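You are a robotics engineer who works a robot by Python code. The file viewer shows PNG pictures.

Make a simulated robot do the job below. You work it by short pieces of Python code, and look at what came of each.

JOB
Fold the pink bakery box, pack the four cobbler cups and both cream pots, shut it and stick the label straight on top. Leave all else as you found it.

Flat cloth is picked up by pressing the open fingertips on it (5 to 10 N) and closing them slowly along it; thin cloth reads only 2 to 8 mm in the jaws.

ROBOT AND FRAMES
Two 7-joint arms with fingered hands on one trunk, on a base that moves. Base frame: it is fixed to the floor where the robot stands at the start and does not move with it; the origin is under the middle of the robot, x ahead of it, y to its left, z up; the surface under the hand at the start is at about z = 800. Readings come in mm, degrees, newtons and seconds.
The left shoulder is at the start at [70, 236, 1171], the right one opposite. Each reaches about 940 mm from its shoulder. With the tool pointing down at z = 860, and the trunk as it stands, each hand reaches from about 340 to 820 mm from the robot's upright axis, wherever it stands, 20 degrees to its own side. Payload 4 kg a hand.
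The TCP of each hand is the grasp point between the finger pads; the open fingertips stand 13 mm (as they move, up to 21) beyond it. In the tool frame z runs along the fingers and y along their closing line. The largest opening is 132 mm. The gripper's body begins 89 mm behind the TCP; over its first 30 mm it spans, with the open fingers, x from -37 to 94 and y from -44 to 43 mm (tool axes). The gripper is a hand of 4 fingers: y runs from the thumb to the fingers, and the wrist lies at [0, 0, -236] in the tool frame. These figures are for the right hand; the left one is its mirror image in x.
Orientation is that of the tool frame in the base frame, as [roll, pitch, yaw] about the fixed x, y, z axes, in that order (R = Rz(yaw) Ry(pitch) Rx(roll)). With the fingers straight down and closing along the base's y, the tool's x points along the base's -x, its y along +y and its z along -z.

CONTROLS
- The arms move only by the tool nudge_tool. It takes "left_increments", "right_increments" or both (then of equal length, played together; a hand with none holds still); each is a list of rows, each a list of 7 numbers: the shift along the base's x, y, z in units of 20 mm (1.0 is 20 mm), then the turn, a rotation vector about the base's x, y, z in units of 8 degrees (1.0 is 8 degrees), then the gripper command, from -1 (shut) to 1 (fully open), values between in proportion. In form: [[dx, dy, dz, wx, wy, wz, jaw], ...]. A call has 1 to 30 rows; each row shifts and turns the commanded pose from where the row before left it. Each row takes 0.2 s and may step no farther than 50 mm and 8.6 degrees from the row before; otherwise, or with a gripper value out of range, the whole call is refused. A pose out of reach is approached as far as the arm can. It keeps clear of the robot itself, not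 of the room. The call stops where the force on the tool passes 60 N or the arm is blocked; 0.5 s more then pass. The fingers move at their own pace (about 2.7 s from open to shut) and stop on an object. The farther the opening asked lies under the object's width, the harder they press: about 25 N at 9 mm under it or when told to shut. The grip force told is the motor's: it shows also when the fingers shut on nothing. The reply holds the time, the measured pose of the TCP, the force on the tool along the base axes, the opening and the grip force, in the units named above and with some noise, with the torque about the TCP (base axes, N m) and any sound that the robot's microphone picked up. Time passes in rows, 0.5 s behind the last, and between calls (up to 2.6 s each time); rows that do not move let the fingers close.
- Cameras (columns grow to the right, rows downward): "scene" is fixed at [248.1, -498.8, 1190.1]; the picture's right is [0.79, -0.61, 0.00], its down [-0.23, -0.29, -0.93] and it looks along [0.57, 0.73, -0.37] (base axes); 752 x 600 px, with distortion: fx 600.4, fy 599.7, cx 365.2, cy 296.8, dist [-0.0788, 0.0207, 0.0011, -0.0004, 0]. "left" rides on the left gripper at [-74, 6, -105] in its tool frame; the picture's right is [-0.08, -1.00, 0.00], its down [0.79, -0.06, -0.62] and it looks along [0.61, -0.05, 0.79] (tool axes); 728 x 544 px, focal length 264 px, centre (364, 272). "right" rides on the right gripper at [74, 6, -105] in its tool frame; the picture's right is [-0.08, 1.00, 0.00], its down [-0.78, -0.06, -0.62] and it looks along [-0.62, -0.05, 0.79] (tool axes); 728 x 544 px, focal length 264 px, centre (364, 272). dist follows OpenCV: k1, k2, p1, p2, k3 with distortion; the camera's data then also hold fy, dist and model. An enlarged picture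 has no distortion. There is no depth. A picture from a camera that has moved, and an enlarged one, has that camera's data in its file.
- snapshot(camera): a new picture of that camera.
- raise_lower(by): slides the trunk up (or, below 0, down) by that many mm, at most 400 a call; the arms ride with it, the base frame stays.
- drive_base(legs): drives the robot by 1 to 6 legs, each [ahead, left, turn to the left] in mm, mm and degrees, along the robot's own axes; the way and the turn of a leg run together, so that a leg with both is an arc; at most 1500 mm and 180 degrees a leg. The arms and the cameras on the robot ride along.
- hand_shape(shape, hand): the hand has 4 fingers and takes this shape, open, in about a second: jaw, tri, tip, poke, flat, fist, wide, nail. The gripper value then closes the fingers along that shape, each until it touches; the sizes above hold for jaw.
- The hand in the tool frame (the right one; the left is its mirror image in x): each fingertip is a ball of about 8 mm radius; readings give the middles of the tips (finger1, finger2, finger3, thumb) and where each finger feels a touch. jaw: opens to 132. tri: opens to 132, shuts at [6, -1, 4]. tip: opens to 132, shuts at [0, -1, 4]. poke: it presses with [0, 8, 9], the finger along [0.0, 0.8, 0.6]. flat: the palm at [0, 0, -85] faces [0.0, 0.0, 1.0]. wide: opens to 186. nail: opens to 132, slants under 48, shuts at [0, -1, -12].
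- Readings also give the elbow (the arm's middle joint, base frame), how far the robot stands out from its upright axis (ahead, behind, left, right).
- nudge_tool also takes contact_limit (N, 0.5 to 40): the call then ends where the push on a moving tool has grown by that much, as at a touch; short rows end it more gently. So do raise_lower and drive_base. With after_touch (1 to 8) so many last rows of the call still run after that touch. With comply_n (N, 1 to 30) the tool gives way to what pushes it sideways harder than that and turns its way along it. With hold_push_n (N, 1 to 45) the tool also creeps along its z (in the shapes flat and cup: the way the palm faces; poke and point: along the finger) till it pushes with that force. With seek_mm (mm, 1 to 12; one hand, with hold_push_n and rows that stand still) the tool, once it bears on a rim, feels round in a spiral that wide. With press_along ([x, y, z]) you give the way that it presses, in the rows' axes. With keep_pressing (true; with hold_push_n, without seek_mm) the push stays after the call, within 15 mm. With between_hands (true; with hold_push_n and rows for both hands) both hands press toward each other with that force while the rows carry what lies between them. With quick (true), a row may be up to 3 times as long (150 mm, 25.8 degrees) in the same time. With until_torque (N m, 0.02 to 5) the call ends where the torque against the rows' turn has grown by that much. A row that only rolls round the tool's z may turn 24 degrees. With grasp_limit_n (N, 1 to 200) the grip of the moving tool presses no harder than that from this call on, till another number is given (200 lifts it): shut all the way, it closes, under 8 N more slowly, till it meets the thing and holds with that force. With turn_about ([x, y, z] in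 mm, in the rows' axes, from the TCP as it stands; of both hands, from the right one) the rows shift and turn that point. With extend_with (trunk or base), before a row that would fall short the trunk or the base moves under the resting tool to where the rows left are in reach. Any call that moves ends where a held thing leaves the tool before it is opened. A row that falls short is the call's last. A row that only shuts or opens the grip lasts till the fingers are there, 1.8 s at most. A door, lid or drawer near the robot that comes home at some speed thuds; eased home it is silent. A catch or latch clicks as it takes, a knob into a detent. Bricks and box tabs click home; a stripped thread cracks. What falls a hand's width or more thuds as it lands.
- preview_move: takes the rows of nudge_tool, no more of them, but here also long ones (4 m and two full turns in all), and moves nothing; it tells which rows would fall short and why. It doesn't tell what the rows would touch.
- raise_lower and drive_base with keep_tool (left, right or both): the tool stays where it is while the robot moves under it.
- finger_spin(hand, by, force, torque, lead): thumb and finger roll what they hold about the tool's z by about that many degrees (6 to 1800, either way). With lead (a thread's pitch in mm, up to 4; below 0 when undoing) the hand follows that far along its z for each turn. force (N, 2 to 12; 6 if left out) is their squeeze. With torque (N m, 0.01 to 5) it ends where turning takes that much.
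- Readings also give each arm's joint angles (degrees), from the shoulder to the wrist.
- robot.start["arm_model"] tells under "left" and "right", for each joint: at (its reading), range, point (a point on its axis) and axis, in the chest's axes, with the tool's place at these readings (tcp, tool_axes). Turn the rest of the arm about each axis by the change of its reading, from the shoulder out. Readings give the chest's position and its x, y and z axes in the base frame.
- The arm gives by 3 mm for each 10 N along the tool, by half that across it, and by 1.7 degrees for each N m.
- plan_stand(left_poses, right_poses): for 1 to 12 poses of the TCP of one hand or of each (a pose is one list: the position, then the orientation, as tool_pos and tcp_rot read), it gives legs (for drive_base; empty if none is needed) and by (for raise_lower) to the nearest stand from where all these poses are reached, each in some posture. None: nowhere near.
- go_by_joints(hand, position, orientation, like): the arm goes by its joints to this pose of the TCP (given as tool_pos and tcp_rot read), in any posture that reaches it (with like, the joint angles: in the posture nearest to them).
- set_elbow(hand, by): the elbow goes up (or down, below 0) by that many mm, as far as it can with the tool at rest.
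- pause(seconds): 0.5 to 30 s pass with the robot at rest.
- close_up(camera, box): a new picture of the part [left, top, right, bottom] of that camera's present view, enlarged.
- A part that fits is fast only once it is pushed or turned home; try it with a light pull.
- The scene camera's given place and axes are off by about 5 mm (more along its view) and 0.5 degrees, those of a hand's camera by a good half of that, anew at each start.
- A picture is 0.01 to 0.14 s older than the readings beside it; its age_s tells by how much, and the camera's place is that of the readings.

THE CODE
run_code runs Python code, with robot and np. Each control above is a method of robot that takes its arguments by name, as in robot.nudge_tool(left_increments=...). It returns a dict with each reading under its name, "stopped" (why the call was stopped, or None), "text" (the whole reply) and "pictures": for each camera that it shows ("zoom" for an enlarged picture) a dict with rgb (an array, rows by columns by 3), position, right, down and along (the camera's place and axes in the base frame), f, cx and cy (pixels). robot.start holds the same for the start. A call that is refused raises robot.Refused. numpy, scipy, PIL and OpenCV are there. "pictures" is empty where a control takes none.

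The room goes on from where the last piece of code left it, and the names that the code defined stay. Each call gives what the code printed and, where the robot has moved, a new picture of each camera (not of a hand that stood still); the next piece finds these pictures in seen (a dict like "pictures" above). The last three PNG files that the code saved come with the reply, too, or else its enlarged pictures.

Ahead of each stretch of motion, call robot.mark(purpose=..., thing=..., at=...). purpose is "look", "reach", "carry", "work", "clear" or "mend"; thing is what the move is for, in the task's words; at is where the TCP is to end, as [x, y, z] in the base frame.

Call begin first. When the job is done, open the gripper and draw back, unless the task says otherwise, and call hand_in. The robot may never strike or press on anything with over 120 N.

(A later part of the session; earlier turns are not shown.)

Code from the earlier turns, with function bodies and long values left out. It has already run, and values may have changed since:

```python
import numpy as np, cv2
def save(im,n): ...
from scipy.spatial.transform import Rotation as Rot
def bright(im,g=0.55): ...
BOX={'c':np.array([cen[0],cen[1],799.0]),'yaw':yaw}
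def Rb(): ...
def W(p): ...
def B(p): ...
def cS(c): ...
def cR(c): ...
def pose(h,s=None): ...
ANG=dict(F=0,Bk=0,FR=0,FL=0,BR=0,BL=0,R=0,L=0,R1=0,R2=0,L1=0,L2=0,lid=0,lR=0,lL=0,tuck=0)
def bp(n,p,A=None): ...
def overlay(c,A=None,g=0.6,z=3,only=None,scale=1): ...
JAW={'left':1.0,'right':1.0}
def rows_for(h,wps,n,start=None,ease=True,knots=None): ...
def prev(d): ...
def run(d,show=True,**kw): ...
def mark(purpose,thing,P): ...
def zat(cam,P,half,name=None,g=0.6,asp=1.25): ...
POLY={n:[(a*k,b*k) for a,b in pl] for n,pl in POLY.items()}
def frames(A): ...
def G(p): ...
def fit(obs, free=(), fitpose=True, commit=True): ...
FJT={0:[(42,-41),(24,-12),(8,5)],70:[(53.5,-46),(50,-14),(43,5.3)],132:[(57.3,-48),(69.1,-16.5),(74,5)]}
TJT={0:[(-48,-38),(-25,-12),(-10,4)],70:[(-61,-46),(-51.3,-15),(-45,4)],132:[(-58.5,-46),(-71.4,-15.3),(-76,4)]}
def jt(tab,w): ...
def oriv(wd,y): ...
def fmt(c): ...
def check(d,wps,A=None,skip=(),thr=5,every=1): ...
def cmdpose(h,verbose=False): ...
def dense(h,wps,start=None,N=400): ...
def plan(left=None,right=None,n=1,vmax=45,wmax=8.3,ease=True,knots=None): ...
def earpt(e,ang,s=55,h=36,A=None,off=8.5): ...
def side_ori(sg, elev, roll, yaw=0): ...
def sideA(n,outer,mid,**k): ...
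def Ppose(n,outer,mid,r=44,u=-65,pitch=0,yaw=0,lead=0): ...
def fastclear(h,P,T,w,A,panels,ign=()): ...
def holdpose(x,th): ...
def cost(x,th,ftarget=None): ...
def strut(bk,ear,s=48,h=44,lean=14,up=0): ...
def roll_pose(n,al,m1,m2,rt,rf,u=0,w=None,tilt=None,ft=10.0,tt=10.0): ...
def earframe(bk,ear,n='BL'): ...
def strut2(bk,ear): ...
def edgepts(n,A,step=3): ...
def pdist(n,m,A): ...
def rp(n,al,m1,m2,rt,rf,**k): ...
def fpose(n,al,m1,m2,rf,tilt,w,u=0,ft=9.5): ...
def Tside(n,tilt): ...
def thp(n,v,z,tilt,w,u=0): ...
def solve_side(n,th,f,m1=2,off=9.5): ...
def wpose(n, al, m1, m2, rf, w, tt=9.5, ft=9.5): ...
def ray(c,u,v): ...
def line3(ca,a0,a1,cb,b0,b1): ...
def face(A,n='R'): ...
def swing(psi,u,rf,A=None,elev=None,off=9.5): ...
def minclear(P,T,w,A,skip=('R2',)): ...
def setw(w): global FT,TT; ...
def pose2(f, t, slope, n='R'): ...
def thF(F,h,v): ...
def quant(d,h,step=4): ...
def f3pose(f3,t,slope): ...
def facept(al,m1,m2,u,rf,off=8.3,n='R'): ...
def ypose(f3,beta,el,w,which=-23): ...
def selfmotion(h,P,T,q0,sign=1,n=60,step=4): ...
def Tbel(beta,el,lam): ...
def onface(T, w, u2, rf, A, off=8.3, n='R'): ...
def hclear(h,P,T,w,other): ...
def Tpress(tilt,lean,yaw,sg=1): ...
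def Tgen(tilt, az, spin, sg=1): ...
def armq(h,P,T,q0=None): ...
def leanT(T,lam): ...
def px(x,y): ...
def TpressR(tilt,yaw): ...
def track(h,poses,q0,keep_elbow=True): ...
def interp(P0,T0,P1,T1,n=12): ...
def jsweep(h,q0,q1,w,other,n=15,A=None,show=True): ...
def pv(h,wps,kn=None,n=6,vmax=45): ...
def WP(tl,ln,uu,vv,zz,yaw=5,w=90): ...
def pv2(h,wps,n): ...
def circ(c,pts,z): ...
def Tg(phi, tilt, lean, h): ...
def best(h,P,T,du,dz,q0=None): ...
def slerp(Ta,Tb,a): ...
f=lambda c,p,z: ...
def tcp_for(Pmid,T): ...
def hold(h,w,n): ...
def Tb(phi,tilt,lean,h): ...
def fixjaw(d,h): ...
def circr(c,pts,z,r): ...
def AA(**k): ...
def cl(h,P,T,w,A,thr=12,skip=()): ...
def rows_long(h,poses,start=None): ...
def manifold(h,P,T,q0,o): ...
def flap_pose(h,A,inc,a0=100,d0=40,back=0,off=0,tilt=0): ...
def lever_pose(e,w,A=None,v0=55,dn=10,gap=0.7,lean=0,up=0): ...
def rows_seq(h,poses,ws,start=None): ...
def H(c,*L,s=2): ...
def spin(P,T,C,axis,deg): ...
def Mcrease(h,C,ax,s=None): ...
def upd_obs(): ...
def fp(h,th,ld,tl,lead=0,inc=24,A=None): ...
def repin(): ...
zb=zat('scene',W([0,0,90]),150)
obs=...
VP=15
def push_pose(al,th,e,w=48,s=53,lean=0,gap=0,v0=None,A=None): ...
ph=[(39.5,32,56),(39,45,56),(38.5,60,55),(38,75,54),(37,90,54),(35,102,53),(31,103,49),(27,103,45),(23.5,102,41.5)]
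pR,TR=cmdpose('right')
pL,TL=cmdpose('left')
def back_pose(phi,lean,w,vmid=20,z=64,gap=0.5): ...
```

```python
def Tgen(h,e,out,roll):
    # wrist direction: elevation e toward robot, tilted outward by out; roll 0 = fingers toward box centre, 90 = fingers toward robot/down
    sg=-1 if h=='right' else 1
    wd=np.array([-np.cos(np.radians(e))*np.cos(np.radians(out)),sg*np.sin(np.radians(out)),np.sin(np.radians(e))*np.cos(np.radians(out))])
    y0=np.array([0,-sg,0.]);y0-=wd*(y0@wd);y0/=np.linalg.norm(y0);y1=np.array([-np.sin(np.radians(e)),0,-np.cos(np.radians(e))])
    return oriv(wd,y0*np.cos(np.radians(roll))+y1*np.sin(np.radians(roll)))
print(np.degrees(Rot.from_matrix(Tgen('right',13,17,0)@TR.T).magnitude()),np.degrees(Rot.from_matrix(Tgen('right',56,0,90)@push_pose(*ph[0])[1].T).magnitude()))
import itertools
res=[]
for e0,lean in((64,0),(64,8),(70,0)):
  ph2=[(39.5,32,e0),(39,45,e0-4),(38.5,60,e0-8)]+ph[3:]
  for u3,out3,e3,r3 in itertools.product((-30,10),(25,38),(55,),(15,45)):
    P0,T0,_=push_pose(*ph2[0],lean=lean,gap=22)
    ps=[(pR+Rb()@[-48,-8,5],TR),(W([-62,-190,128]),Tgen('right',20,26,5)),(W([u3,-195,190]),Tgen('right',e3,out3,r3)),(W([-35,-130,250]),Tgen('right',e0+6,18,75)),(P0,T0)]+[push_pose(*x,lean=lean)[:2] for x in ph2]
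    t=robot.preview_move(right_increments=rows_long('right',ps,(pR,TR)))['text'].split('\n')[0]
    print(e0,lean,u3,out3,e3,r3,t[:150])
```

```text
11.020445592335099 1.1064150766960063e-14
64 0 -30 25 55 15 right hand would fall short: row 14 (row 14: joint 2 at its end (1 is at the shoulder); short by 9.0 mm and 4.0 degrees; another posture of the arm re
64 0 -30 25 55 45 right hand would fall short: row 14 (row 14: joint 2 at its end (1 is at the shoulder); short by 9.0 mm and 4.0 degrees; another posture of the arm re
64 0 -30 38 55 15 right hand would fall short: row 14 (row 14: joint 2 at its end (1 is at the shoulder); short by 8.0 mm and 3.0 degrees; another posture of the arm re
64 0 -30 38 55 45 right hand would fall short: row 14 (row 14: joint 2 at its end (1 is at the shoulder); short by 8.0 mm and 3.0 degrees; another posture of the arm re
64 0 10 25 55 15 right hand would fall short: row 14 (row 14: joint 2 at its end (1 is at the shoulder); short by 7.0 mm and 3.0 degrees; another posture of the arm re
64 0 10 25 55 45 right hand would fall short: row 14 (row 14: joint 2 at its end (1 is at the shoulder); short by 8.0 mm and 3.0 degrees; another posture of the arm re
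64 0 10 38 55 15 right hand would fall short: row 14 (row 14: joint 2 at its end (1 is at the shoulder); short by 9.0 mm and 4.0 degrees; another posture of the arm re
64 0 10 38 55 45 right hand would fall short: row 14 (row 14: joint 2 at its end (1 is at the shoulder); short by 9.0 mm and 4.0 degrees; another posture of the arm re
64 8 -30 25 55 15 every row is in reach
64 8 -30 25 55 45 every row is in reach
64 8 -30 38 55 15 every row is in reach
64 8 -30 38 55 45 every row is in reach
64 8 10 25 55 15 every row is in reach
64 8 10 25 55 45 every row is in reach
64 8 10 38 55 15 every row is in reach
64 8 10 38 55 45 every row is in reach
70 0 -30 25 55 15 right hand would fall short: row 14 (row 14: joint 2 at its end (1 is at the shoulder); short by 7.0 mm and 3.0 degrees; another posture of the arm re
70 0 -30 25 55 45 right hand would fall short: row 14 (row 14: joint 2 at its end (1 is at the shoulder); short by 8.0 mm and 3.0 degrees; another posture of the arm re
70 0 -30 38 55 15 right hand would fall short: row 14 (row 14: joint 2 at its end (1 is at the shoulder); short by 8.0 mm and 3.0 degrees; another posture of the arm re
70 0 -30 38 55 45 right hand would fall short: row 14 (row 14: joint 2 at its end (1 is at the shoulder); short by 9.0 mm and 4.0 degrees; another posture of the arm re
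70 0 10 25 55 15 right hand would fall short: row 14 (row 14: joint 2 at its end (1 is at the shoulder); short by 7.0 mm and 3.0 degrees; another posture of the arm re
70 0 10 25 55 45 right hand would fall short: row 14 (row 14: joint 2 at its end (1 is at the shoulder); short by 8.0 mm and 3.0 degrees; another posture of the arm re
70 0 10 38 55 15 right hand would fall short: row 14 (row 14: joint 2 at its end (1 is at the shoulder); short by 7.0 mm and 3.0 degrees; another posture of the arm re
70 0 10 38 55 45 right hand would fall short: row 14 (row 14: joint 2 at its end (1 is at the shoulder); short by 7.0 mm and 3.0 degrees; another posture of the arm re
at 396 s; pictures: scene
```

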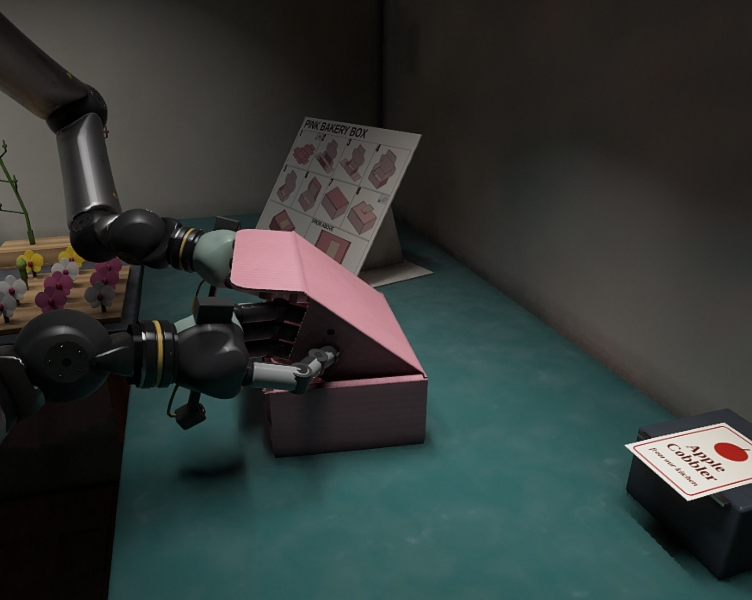

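```python
LN=10
P0,T0,_=push_pose(39.5,32.3,64,lean=LN,gap=20);P1,T1,_=push_pose(39.5,32.3,64,lean=LN,gap=5)
pR,TR=cmdpose('right')
wR=[(pR+Rb()@[-50,-6,5],TR,26),(W([-80,-180,126]),Tgen('right',20,26,5),26),(W([-40,-200,190]),Tgen('right',52,30,30),34),(W([-45,-125,255]),Tgen('right',68,18,75),48),(P0+Rb()@[0,-20,6],T0,48),(P1,T1,48)]
kn=[3,3,5.5,5,4,2.5]
d=quant(plan(right=wR,knots=kn,n=20),'right');prev(d)
n=len(d['right_increments']);Ao=AA(lR=90)
for i,((P,T),j) in enumerate(zip(rows_for('right',wR,n,knots=kn)[1],d['right_increments'])):
    w=max(26,(j[6]+1)*66);print(i,B(P).round(),round(np.degrees(np.arcsin(-T[2,2]))),round(w),cl('right',P,T,w,Ao,thr=10),hclear('right',P,T,w,('left',pL,TL,2))[0])
print(cl('right',pR,TR,26,Ao,thr=10))
```

```text
26 rows: every row is in reach
right fingertips at the last pose, as now bent (base frame): [[564.0, 86.0, 1009.0], [573.0, 107.0, 1013.0], [582.0, 127.0, 1016.0], [584.0, 101.0, 1021.0]]
0 [ -32. -109.  113.] 11 26 {'lR': (8.0, 'thtip')} 126.1
1 [ -48. -110.  114.] 11 26 {'lR': (8.8, 'f3tip')} 129.1
2 [ -65. -112.  116.] 11 26 {} 133.5
3 [ -73. -115.  118.] 11 26 {} 137.6
4 [ -77. -131.  120.] 13 26 {} 156.7
5 [ -79. -158.  122.] 15 26 {} 187.3
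6 [ -80. -179.  125.] 18 26 {} 209.5
7 [ -78. -185.  131.] 21 27 {} 216.5
8 [ -71. -190.  140.] 26 27 {} 222.6
9 [ -61. -194.  151.] 30 27 {} 228.1
10 [ -51. -197.  164.] 34 33 {} 231.9
11 [ -43. -199.  178.] 39 33 {} 235.8
12 [ -40. -200.  190.] 43 33 {} 238.0
13 [ -40. -196.  204.] 47 37 {} 233.6
14 [ -41. -186.  220.] 50 37 {} 226.4
15 [ -42. -170.  235.] 54 44 {} 214.1
16 [ -43. -151.  248.] 57 48 {} 200.8
17 [ -45. -131.  255.] 61 48 {} 186.3
18 [ -47. -106.  254.] 62 48 {} 164.8
19 [-51. -68. 252.] 63 48 {} 131.5
20 [-57. -26. 248.] 63 48 {} 98.0
21 [-61.   7. 243.] 63 48 {} 74.3
22 [-62.  22. 238.] 62 48 {} 62.0
23 [-63.  32. 231.] 62 48 {} 51.1
24 [-64.  36. 224.] 62 48 {'tuck': (8.6, 'f1tip')} 42.9
25 [-64.  37. 220.] 62 48 {'tuck': (4.9, 'f1tip')} 39.5
{'lid': (6.6, 'f3tip'), 'lR': (7.9, 'thtip')}
at 396 s; pictures: scene
```

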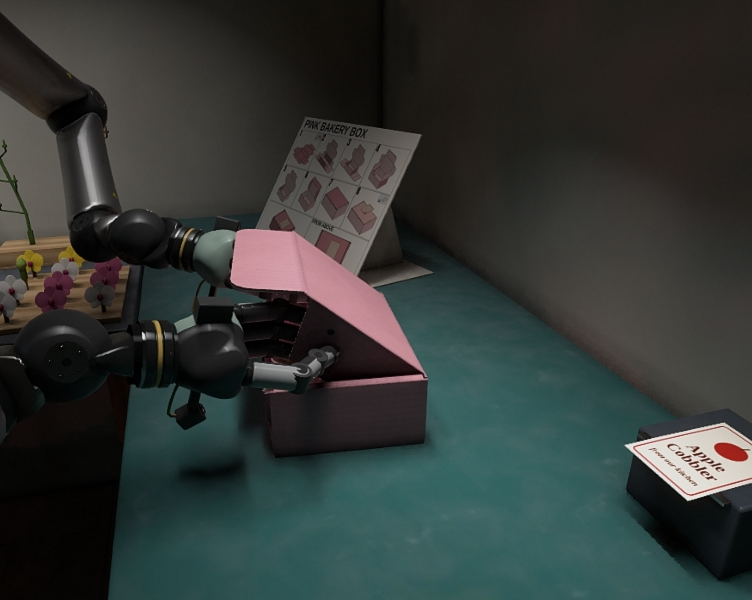

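```python
mark('clear','right side flap of the lid',W([-80,-180,126]))
r=run({'right_increments':hold('right',26,2)});print(r['right_fingertips'],Rb().T@r['left_torque'])
zb=zat('scene',W([0,-60,100]),110);save(bright(zb['rgb'],0.55),'box.png')
```

```text
t 398.2 stopped: None
left B [-22.9 105.2 113.3] z [0.93, -0.3, -0.21] y [-0.24, -0.94, 0.26] F [ 0.1 -0.3  0. ] w 1.3 g 25.4 q [39, 55, -104, 118, 55, -23, -34]
right B [ -23.  -108.   113.5] z [0.93, 0.3, -0.2] y [-0.25, 0.94, 0.25] F [0.4 0.2 0.5] w 26.7 g 0.1 q [18, 38, -86, 118, 68, -28, -59]
    left_touch: [[-22.7, -0.8, 1.9], [-0.5, 1.1, 1.8], [22.6, 2.6, 3.2], [0.4, -3.1, 4.8]]
[[22.7, 20.9, 5.0], [0.0, 21.3, 5.1], [-22.7, 20.3, 5.8], [-0.1, -23.1, 4.1]] [0.1 0.1 0. ]
at 398 s; pictures: scene, right, box.png
```

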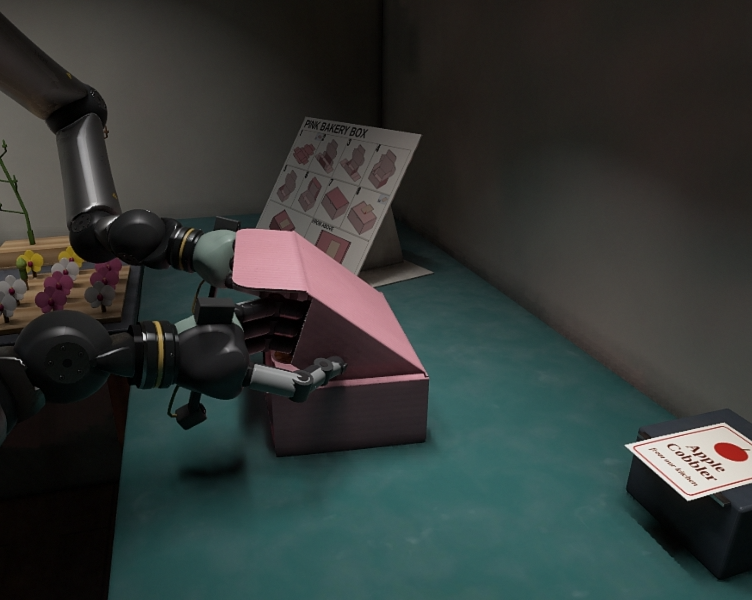

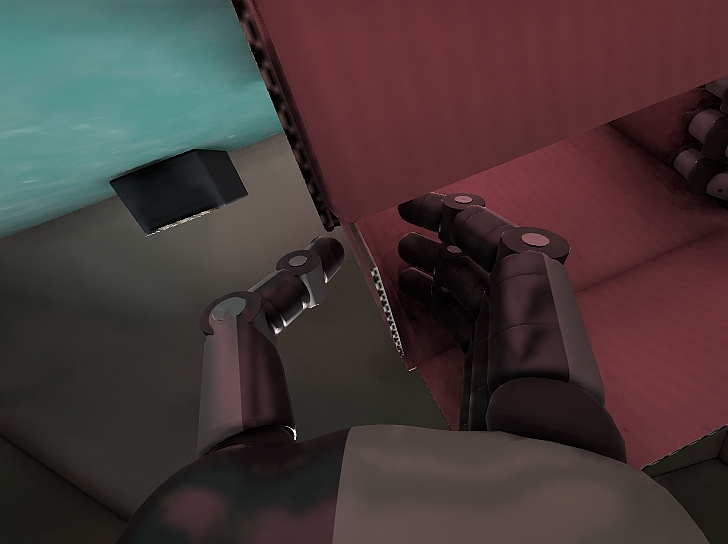

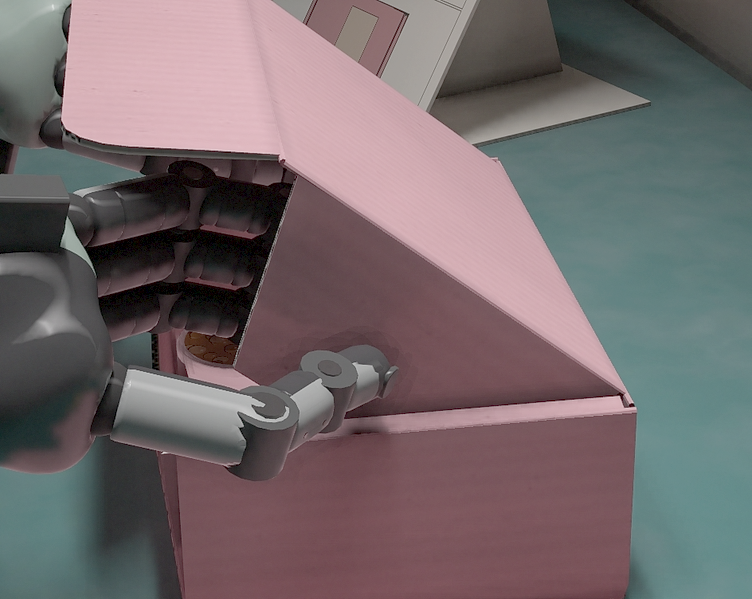

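```python
pR,TR=cmdpose('right');wR[0]=(pR+Rb()@[-50,-6,5],TR,26)
d=quant(plan(right=wR,knots=kn,n=20),'right');prev(d)
mark('reach','tuck flap',P1)
r=run(d);print(G(r['right_elbow']))
zb=zat('scene',W([0,0,90]),150);save(overlay(zb,AA(lR=90),scale=2),'box.png')
cr=cR(robot.snapshot(camera='right')['pictures']['right']);save(overlay(cr,AA(lR=90),scale=2,only=['lid','tuck','R','F','Bk']),'r.png')
```

```text
26 rows: every row is in reach
right fingertips at the last pose, as now bent (base frame): [[553.0, 93.0, 1002.0], [562.0, 113.0, 1006.0], [571.0, 134.0, 1010.0], [596.0, 95.0, 1026.0]]
t 404.4 stopped: None
left B [-22.8 105.9 112.6] z [0.93, -0.3, -0.2] y [-0.24, -0.94, 0.26] F [-1.2  0.1  1.4] w 1.4 g 24.8 q [40, 55, -105, 118, 56, -23, -34]
right B [-65.2  37.3 219.1] z [0.43, 0.18, -0.88] y [-0.9, 0.01, -0.44] F [0.1 0.2 0.2] w 46.5 g 0.0 q [112, 3, -108, 116, -68, -15, 27]
    left_touch: [[-22.1, -0.1, 2.3], [0.6, 0.6, 2.4], [23.0, 1.2, 3.7], [0.4, -4.9, 5.4]]
[-134.7 -258.6  613.7]
at 404 s; pictures: scene, right, box.png, r.png
```

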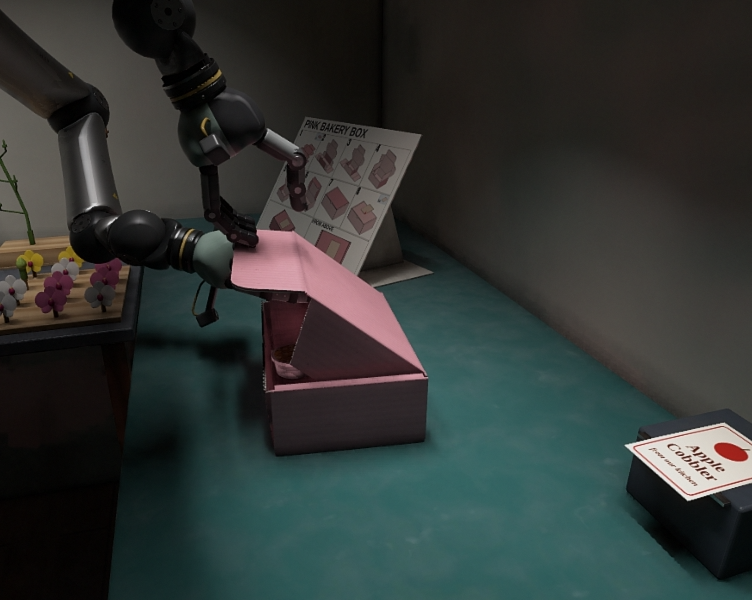

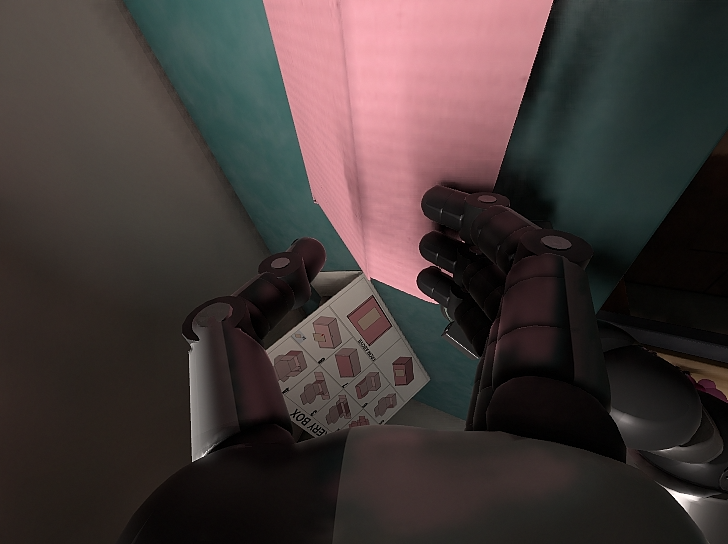

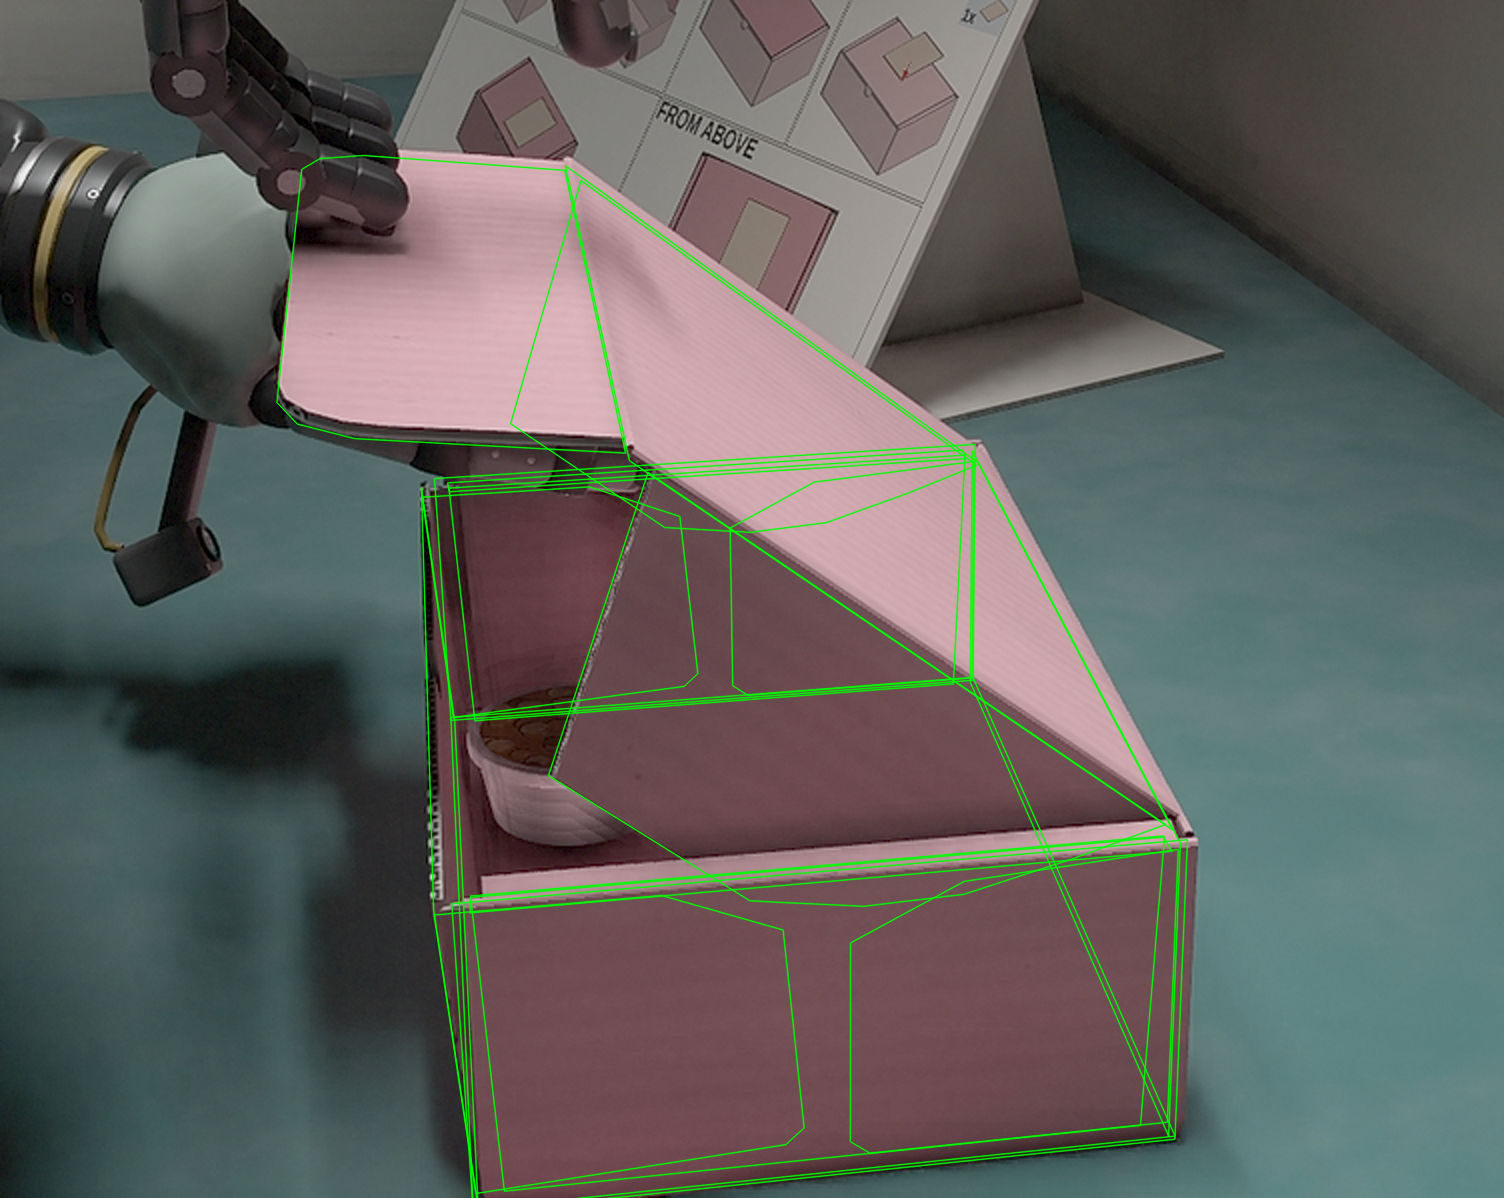

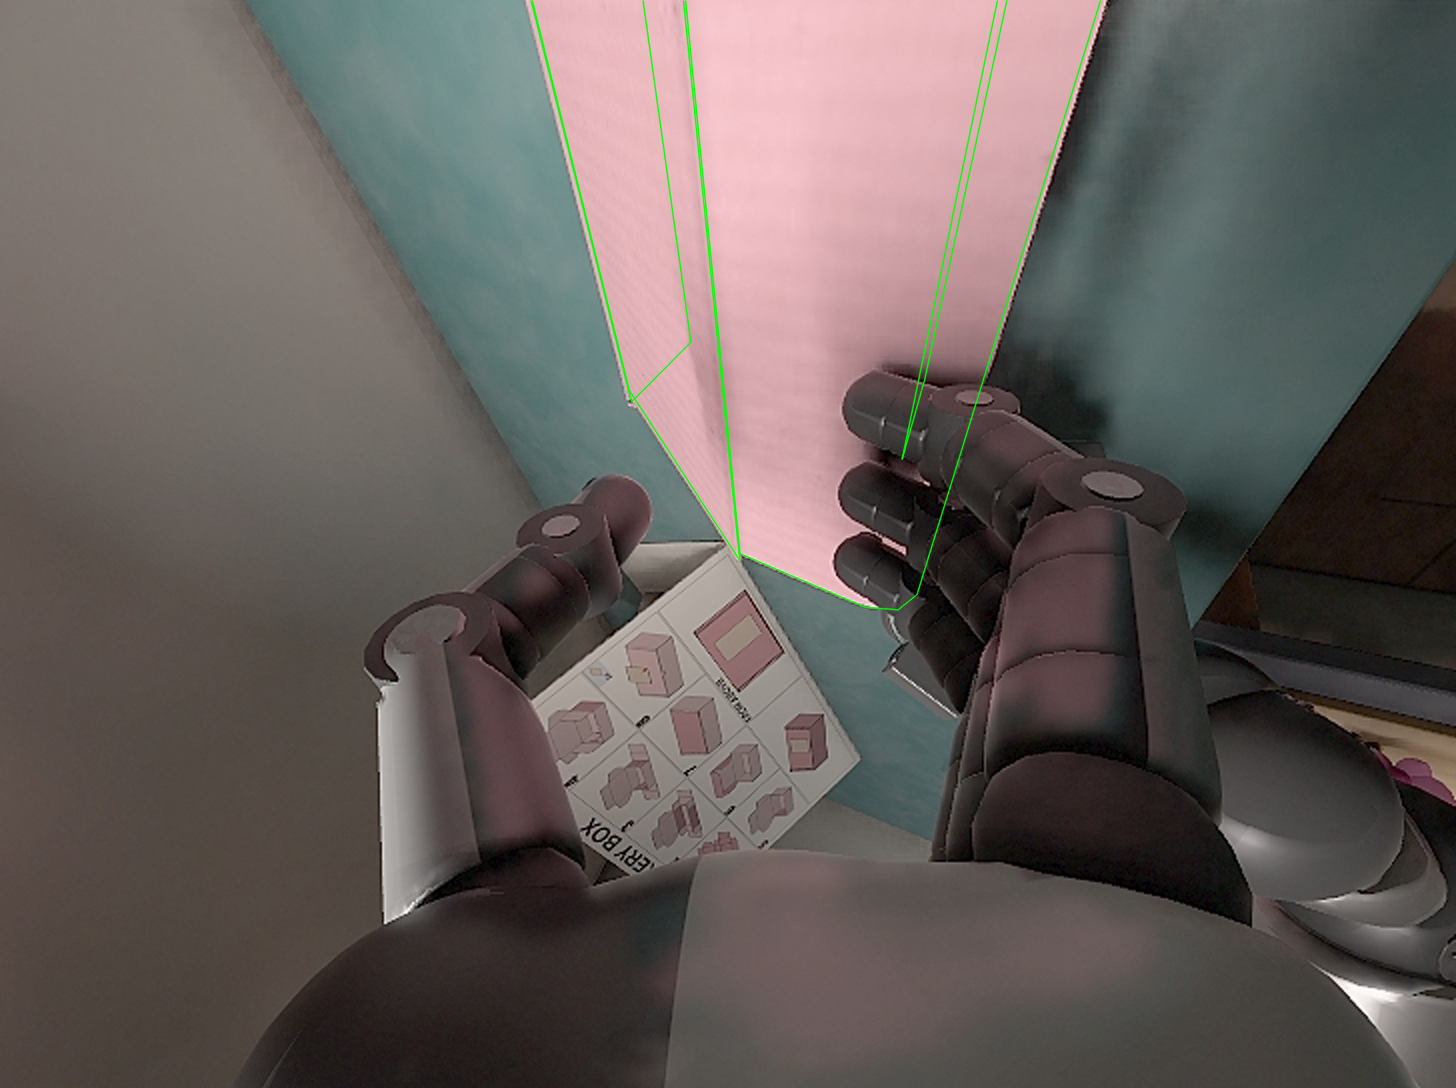

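```python
Pb,Tbk,df=back_pose(280,2,110,vmid=18,z=61,gap=4.5);print(B(Pb),df,cl('left',Pb,Tbk,110,ANG,thr=12))
pL,TL=cmdpose('left');pR,TR=cmdpose('right')
wL=[(pL+Rb()@[-50,6,5],TL,26),(W([-78,182,126]),Tgen('left',20,26,0),26),(W([-10,215,165]),Tgen('left',52,26,0),50),(W([100,170,150]),slerp(Tgen('left',78,10,0),Tbk,0.5),90),(Pb+Rb()@[14,25,45],Tbk,110),(Pb+Rb()@[4,0,6],Tbk,110),(Pb,Tbk,110)]
kn=[3,3,5.5,5.5,4.5,2.5,1.5]
d=quant(plan(left=wL,knots=kn,n=22),'left');prev(d)
n=len(d['left_increments']);Ao=AA(lR=90,lL=90)
for i,((P,T),j) in enumerate(zip(rows_for('left',wL,n,knots=kn)[1],d['left_increments'])):
    w=max(26,(j[6]+1)*66);print(i,B(P).round(),round(np.degrees(np.arcsin(-T[2,2]))),round(w),cl('left',P,T,w,Ao,thr=10),hclear('left',P,T,w,('right',pR,TR,48)))
```

```text
[105.8  19.   66. ] [  0.4 130.    1.9] {'Bk': (1.9, 'thdist'), 'lid': (2.6, 'thdist')}
24 rows: every row is in reach
left fingertips at the last pose, as now bent (base frame): [[695.0, 12.0, 861.0], [716.0, 5.0, 862.0], [738.0, -3.0, 862.0], [721.0, 18.0, 863.0]]
0 [-34. 106. 114.] 12 26 {'lL': (4.8, 'thtip')} (np.float64(33.9), 'f3prox', 'f3tip')
1 [-53. 107. 116.] 12 26 {'lL': (6.0, 'thtip')} (np.float64(32.0), 'f3prox', 'f3tip')
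2 [-70. 110. 118.] 12 26 {'lL': (9.6, 'thtip')} (np.float64(36.2), 'f3prox', 'f3tip')
3 [-75. 120. 120.] 13 26 {} (np.float64(42.4), 'f3mid', 'f3tip')
4 [-77. 153. 122.] 15 26 {} (np.float64(66.0), 'f3mid', 'f3tip')
5 [-78. 181. 126.] 18 26 {} (np.float64(89.3), 'f3mid', 'f3tip')
6 [-74. 192. 132.] 23 32 {} (np.float64(94.2), 'f3mid', 'f3tip')
7 [-62. 202. 142.] 29 38 {} (np.float64(98.4), 'f3mid', 'f3tip')
8 [-45. 209. 153.] 35 45 {} (np.float64(104.9), 'f2prox', 'f3tip')
9 [-27. 214. 162.] 40 50 {} (np.float64(109.2), 'f1prox', 'f3tip')
10 [ -8. 215. 165.] 46 50 {} (np.float64(112.3), 'f1prox', 'f3tip')
11 [ 14. 212. 164.] 53 62 {} (np.float64(111.9), 'f1prox', 'f3tip')
12 [ 42. 204. 161.] 61 73 {} (np.float64(115.2), 'f1prox', 'thtip')
13 [ 69. 194. 158.] 68 83 {} (np.float64(112.3), 'f1prox', 'thtip')
14 [ 91. 181. 153.] 76 90 {} (np.float64(115.6), 'f1prox', 'thtip')
15 [102. 165. 149.] 82 90 {} (np.float64(105.7), 'cam', 'thmid')
16 [110. 135. 141.] 84 98 {} (np.float64(78.1), 'cam', 'thmid')
17 [115.  96. 131.] 85 105 {} (np.float64(49.9), 'cam', 'thdist')
18 [119.  60. 120.] 87 110 {} (np.float64(40.8), 'cam', 'thtip')
19 [119.  39. 106.] 88 110 {} (np.float64(47.0), 'cam', 'thtip')
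20 [115.  24.  85.] 88 110 {} (np.float64(54.5), 'cam', 'thtip')
21 [109.  19.  71.] 88 110 {'Bk': (6.6, 'f1dist'), 'lid': (7.1, 'thdist')} (np.float64(60.3), 'cam', 'thtip')
22 [107.  19.  67.] 88 110 {'Bk': (3.1, 'thdist'), 'lid': (3.7, 'thdist')} (np.float64(61.3), 'cam', 'thtip')
23 [106.  19.  66.] 88 110 {'Bk': (1.9, 'thdist'), 'lid': (2.6, 'thdist')} (np.float64(61.1), 'cam', 'thtip')
at 404 s; pictures: scene
```

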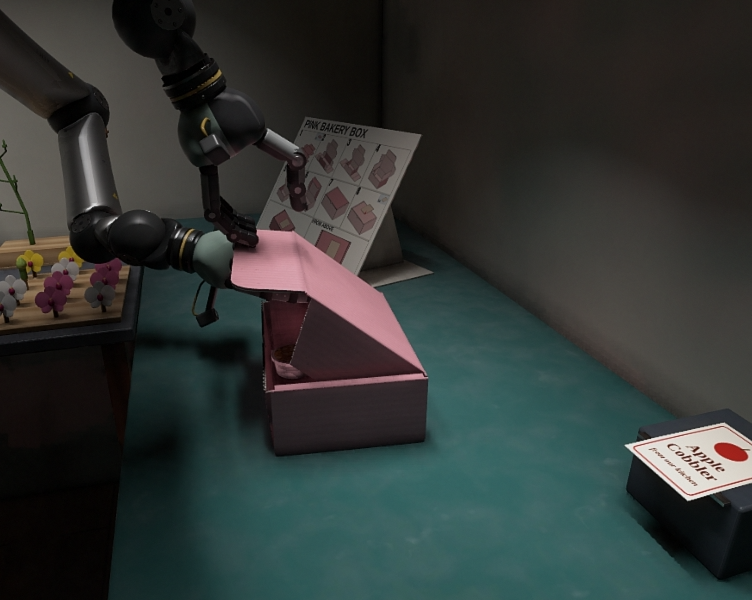

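```python
mark('clear','left side flap of the lid',W([-78,182,126]))
r=run({'left_increments':hold('left',26,2)})
zb=zat('scene',W([0,0,90]),150);save(overlay(zb,Ao,scale=2),'box.png')
```

```text
t 406.3 stopped: None
left B [-22.6 105.8 112.4] z [0.93, -0.3, -0.2] y [-0.25, -0.93, 0.26] F [ 0.1 -0.7 -0.3] w 28.2 g 0.1 q [39, 55, -106, 118, 56, -22, -33]
right B [-64.9  37.3 219.2] z [0.43, 0.18, -0.88] y [-0.9, 0.01, -0.44] F [0.3 0.1 0. ] w 46.8 g 0.0 q [112, 3, -108, 116, -68, -15, 27]
    right_touch: [[28.2, 30.7, 14.0], -, -, -]
at 406 s; pictures: scene, left, box.png
```

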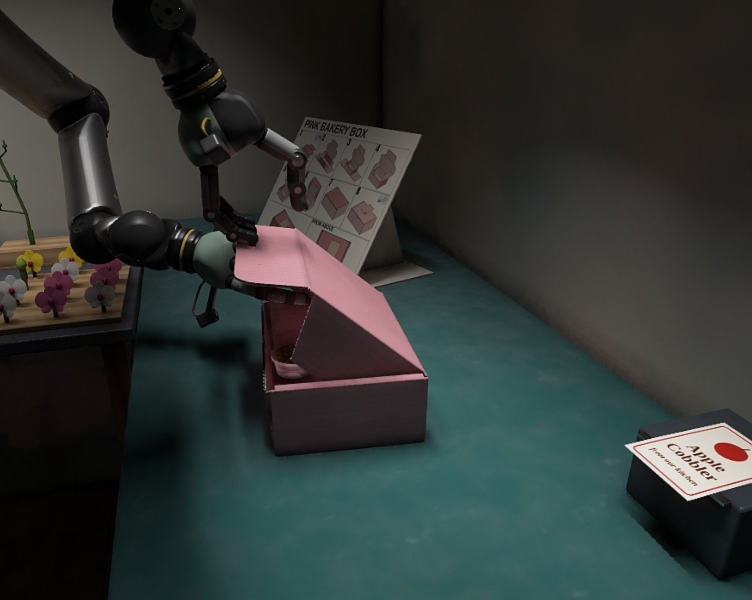

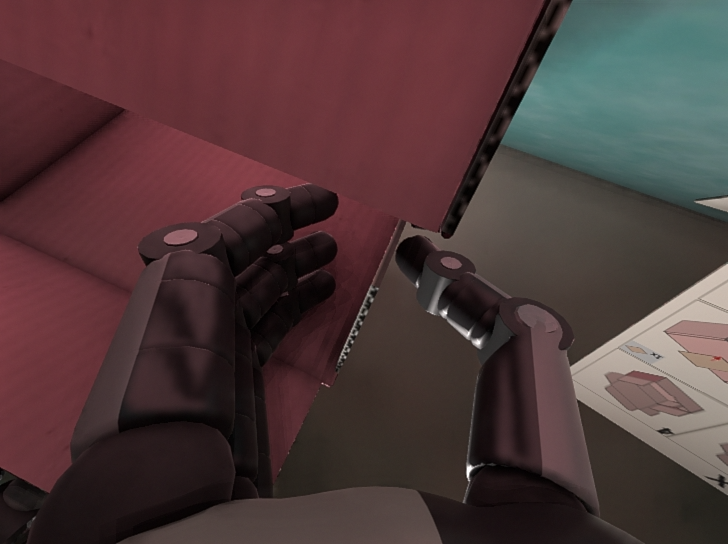

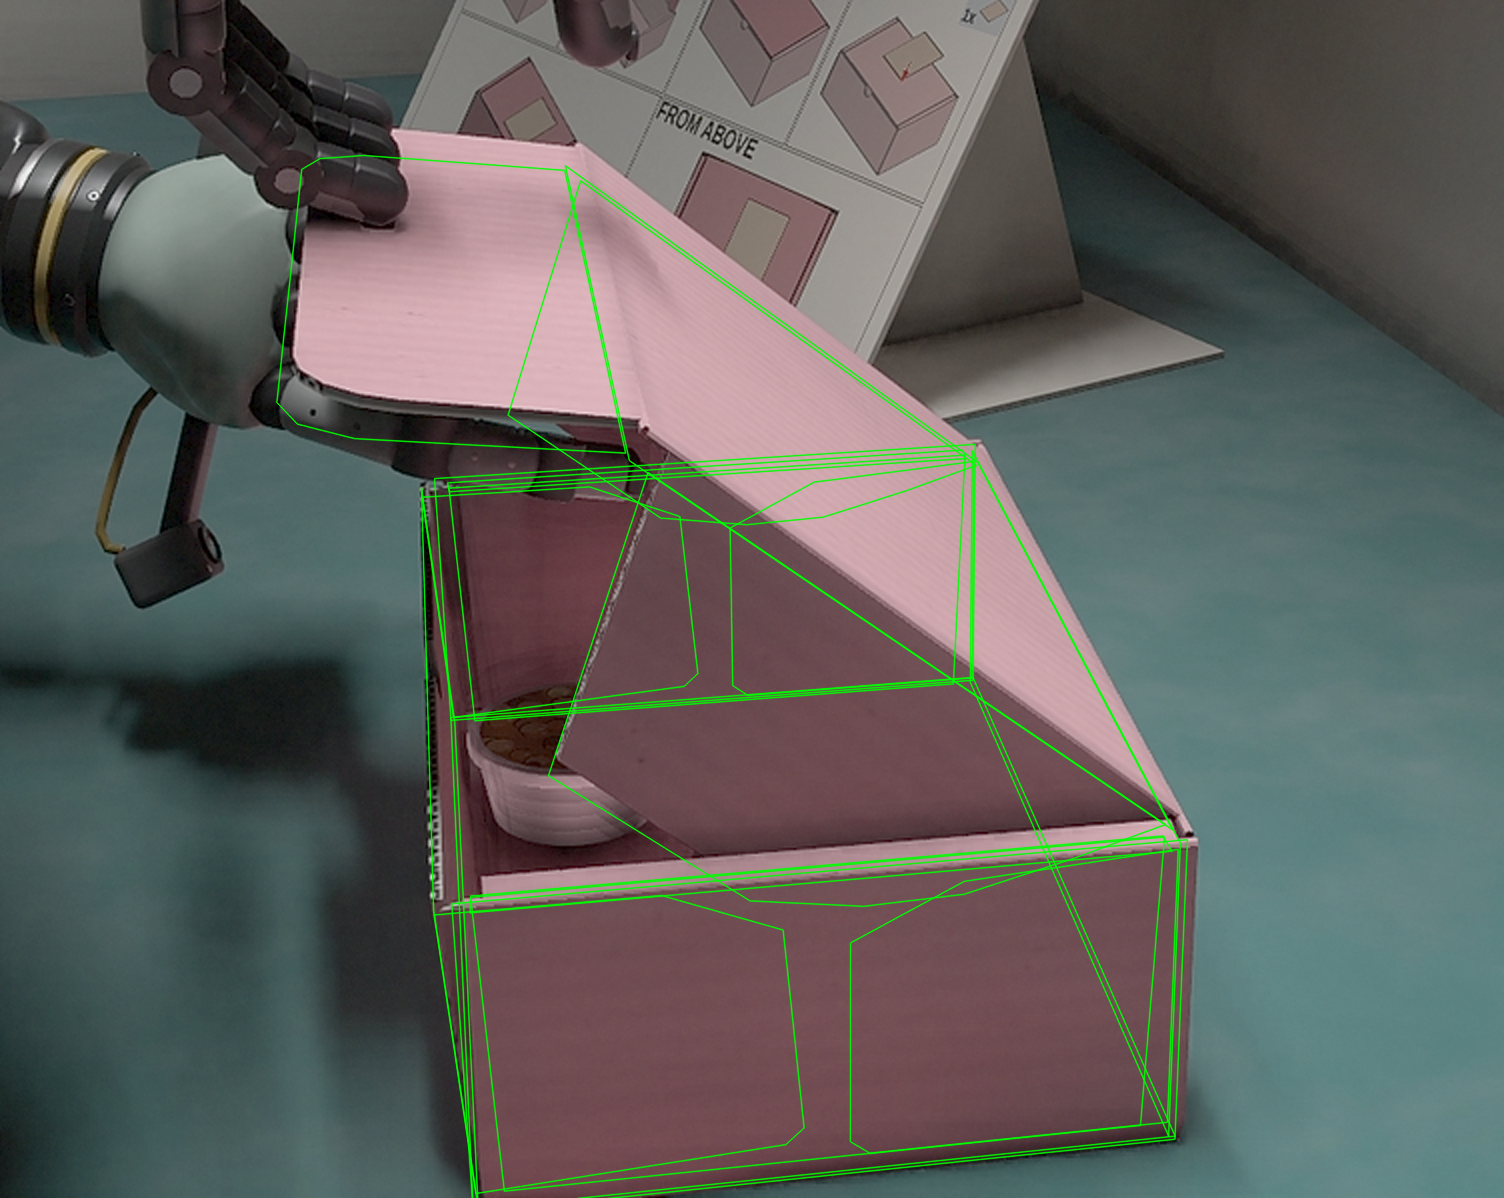

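```python
import inspect
print(BOX,ANG,JAW)
print(B(pose('left')[0]),B(pose('right')[0]))
for w in wL: print(B(w[0]).round(0),w[2])
print(kn)
```

```text
{'c': array([615.2,  42.5, 800. ]), 'yaw': np.float64(-27.772730723201374)} {'F': np.float64(86.26321189712397), 'Bk': np.float64(90.06073700655512), 'FR': 90, 'FL': 90, 'BR': 90, 'BL': 90, 'R': 90, 'L': 90, 'R1': 90, 'R2': 90, 'L1': 90, 'L2': 90, 'lid': np.float64(50.491871391444775), 'lR': 97, 'lL': 97, 'tuck': np.float64(32.303837195077826)} {'left': -0.6060606060606061, 'right': -0.2727272727272727}
[-22.6 105.8 112.4] [-64.9  37.3 219.2]
[-73. 112. 119.] 26
[-78. 182. 126.] 26
[-10. 215. 165.] 50
[100. 170. 150.] 90
[120.  44. 111.] 110
[110.  19.  72.] 110
[106.  19.  66.] 110
[3, 3, 5.5, 5.5, 4.5, 2.5, 1.5]
at 406 s; pictures: none, as the robot has not moved
```

```python
pL,TL=cmdpose('left'); wL[0]=(pL+Rb()@np.r_[-50,6,5.],TL,26)
d=quant(plan(left=wL,knots=kn,n=22),'left')
prev(d)
A=AA(lid=180-ANG['Bk']-42)
check(d,{'left':wL,'knots':kn},A=A,thr=6)
print(np.round(np.array(d['left_increments'])[:,6]*66+66))
pS=robot.snapshot(camera='scene')['pictures']['scene']
from PIL import Image
Image.fromarray(overlay(cS(pS),A,scale=2,only=('lid','tuck','Bk','F','lR','lL'))).save('a.png')
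```

```text
24 rows: every row is in reach
left fingertips at the last pose, as now bent (base frame): [[690.0, -3.0, 860.0], [712.0, -10.0, 860.0], [734.0, -18.0, 860.0], [725.0, 32.0, 863.0]]
22 {'left': {'Bk': (3.1, 'thdist'), 'lid': (3.7, 'thdist')}}
23 {'left': {'Bk': (1.9, 'thdist'), 'lid': (2.6, 'thdist')}}
[ 26.  26.  26.  26.  26.  26.  32.  38.  45.  50.  50.  62.  73.  83.  90.  90.  98. 105. 110. 110. 110. 110. 110. 110.]
at 406 s; pictures: scene, a.png
```

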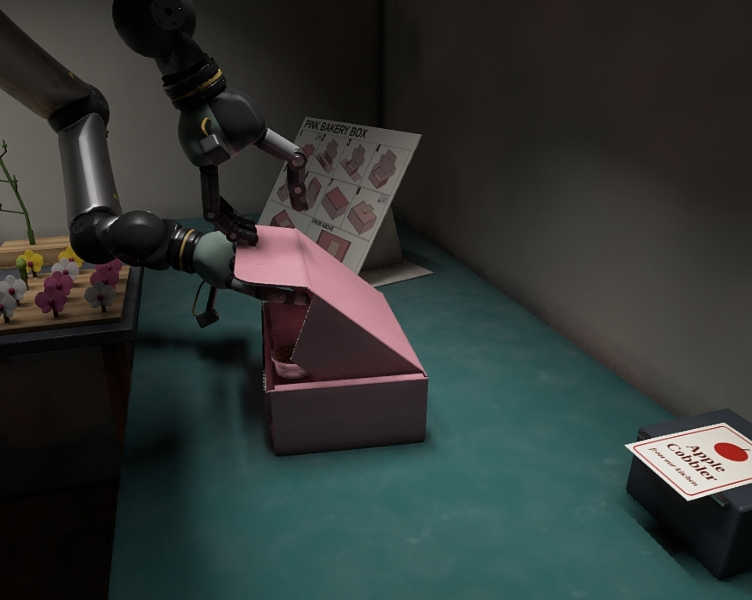

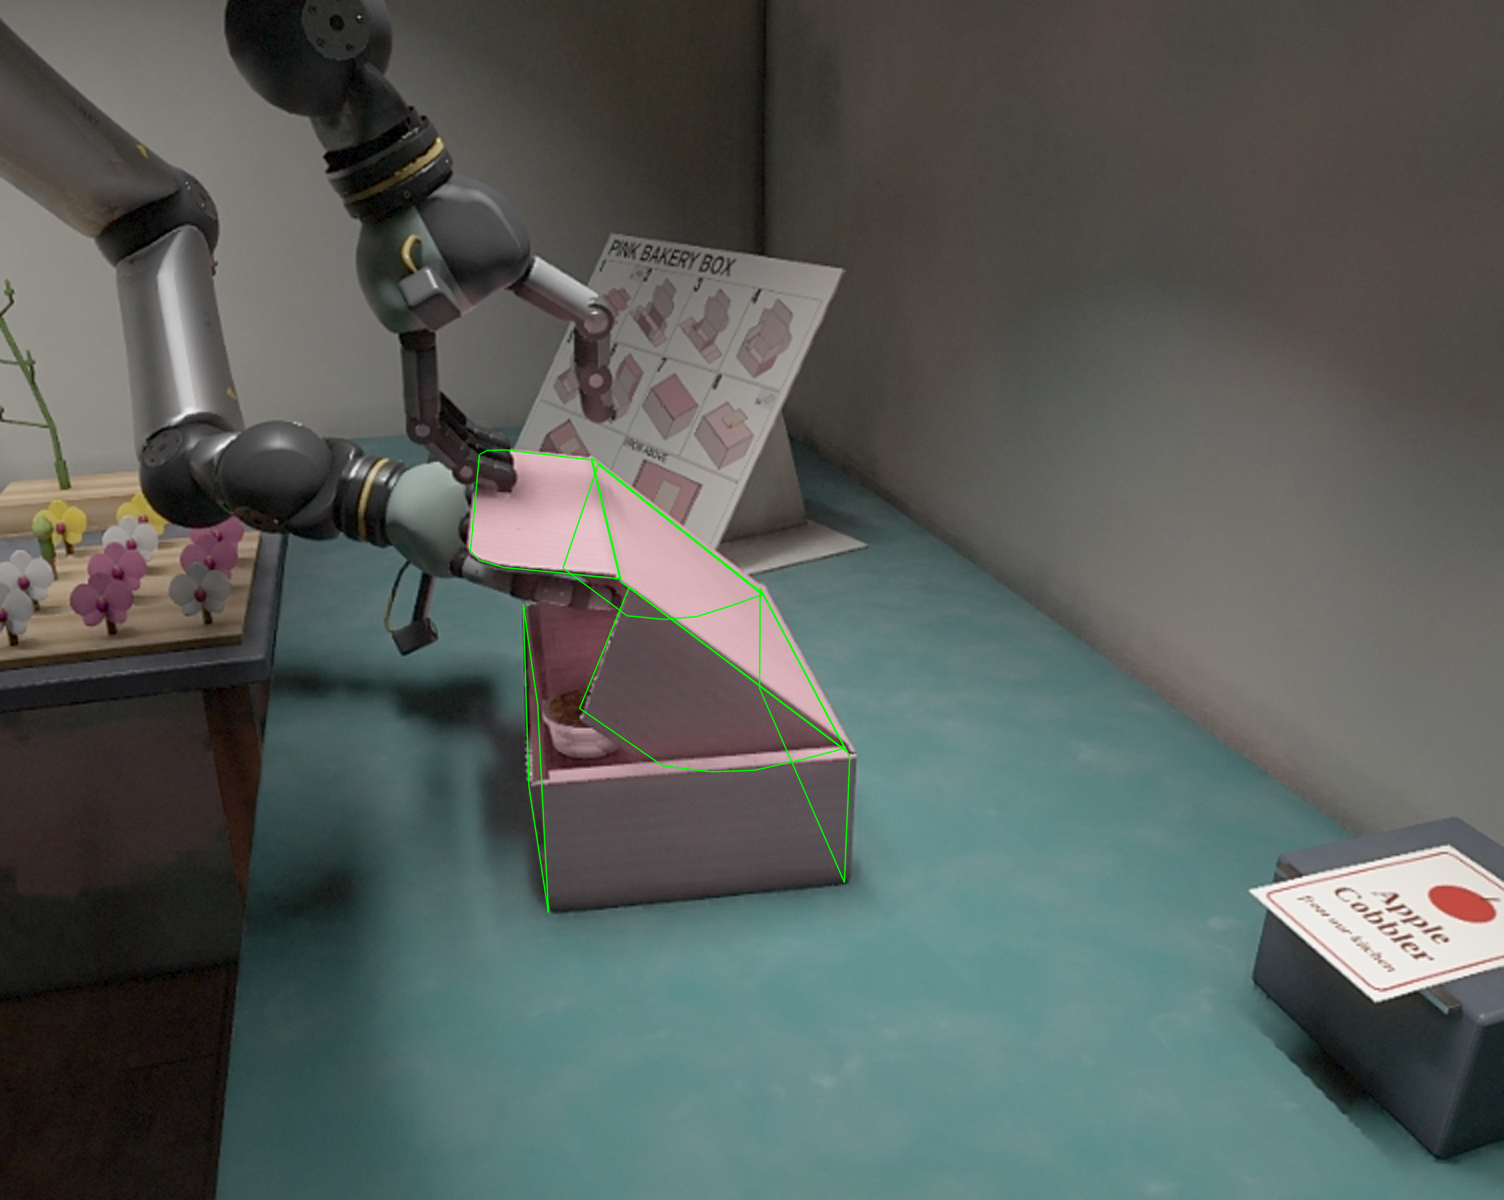

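```python
mark('reach','back wall of the box',wL[-1][0])
r=run(d)
print(r['text'][:1500])
```

```text
t 412.1 stopped: None
left B [106.   19.   66.4] z [0.04, 0.01, -1.0] y [0.17, -0.99, -0.0] F [-0.3 -0.1 -0.4] w 107.8 g 0.1 q [86, -1, -110, 48, -71, 8, 55]
right B [-64.1  36.8 220.5] z [0.43, 0.18, -0.88] y [-0.9, 0.01, -0.44] F [0.1 0.4 1.7] w 46.7 g 0.1 q [112, 2, -109, 116, -68, -16, 27]
    right_touch: [[28.0, 32.5, 15.7], -, -, -]
clock: 412.1
left_tool_pos: [717.9, 9.9, 866.4]
left_tcp_rot: [-179.8, -2.1, -18.0]
left_wrist_force: [-0.3, 0.0, -0.4]
left_torque: [-0.02, 0.0, -0.01]
left_gripper_width: 107.8
left_gripper_force: 0.1
left_shape: jaw
left_fingertips: [[-22.9, 63.2, 6.3], [0.0, 61.9, 4.6], [23.4, 63.4, 4.7], [-0.4, -64.5, 3.5]]
left_joint angles: [86.0, -0.6, -110.5, 48.0, -70.7, 8.5, 55.3]
left_elbow: [568.7, 249.6, 1263.4]
right_tool_pos: [575.7, 104.9, 1020.5]
right_tcp_rot: [-153.6, 9.2, -113.6]
right_wrist_force: [0.3, 0.3, 1.7]
right_torque: [-0.04, 0.05, 0.02]
right_gripper_width: 46.7
right_gripper_force: 0.1
right_shape: jaw
right_fingertips: [[22.4, 32.2, 4.7], [0.0, 31.8, 4.7], [-23.6, 31.7, 5.3], [-0.6, -32.9, 3.8]]
right_touch: [[28.0, 32.5, 15.7], -, -, -]
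right_joint angles: [111.9, 2.2, -108.8, 116.5, -68.1, -15.9, 27.2]
right_elbow: [396.5, -130.4, 1421.1]
left joints allow a turn about the tool's z of: [250.0, -130.0]
trunk travel left (down, up): [-770.0, 170.0]
robot x, y, heading: [110.3, 219.8, -21.9]
stands out: [692.0, 288.0, 301.0, 303.0]
chest position: [114.8, 218.5, 1297.5]
chest axes: [[0.9268, -0.3755, -0.0041], [0.3755, 0.9268, -0.0001], [0.0038, -0.0014, 1.0]]
at 412 s; pictures: scene, left
```

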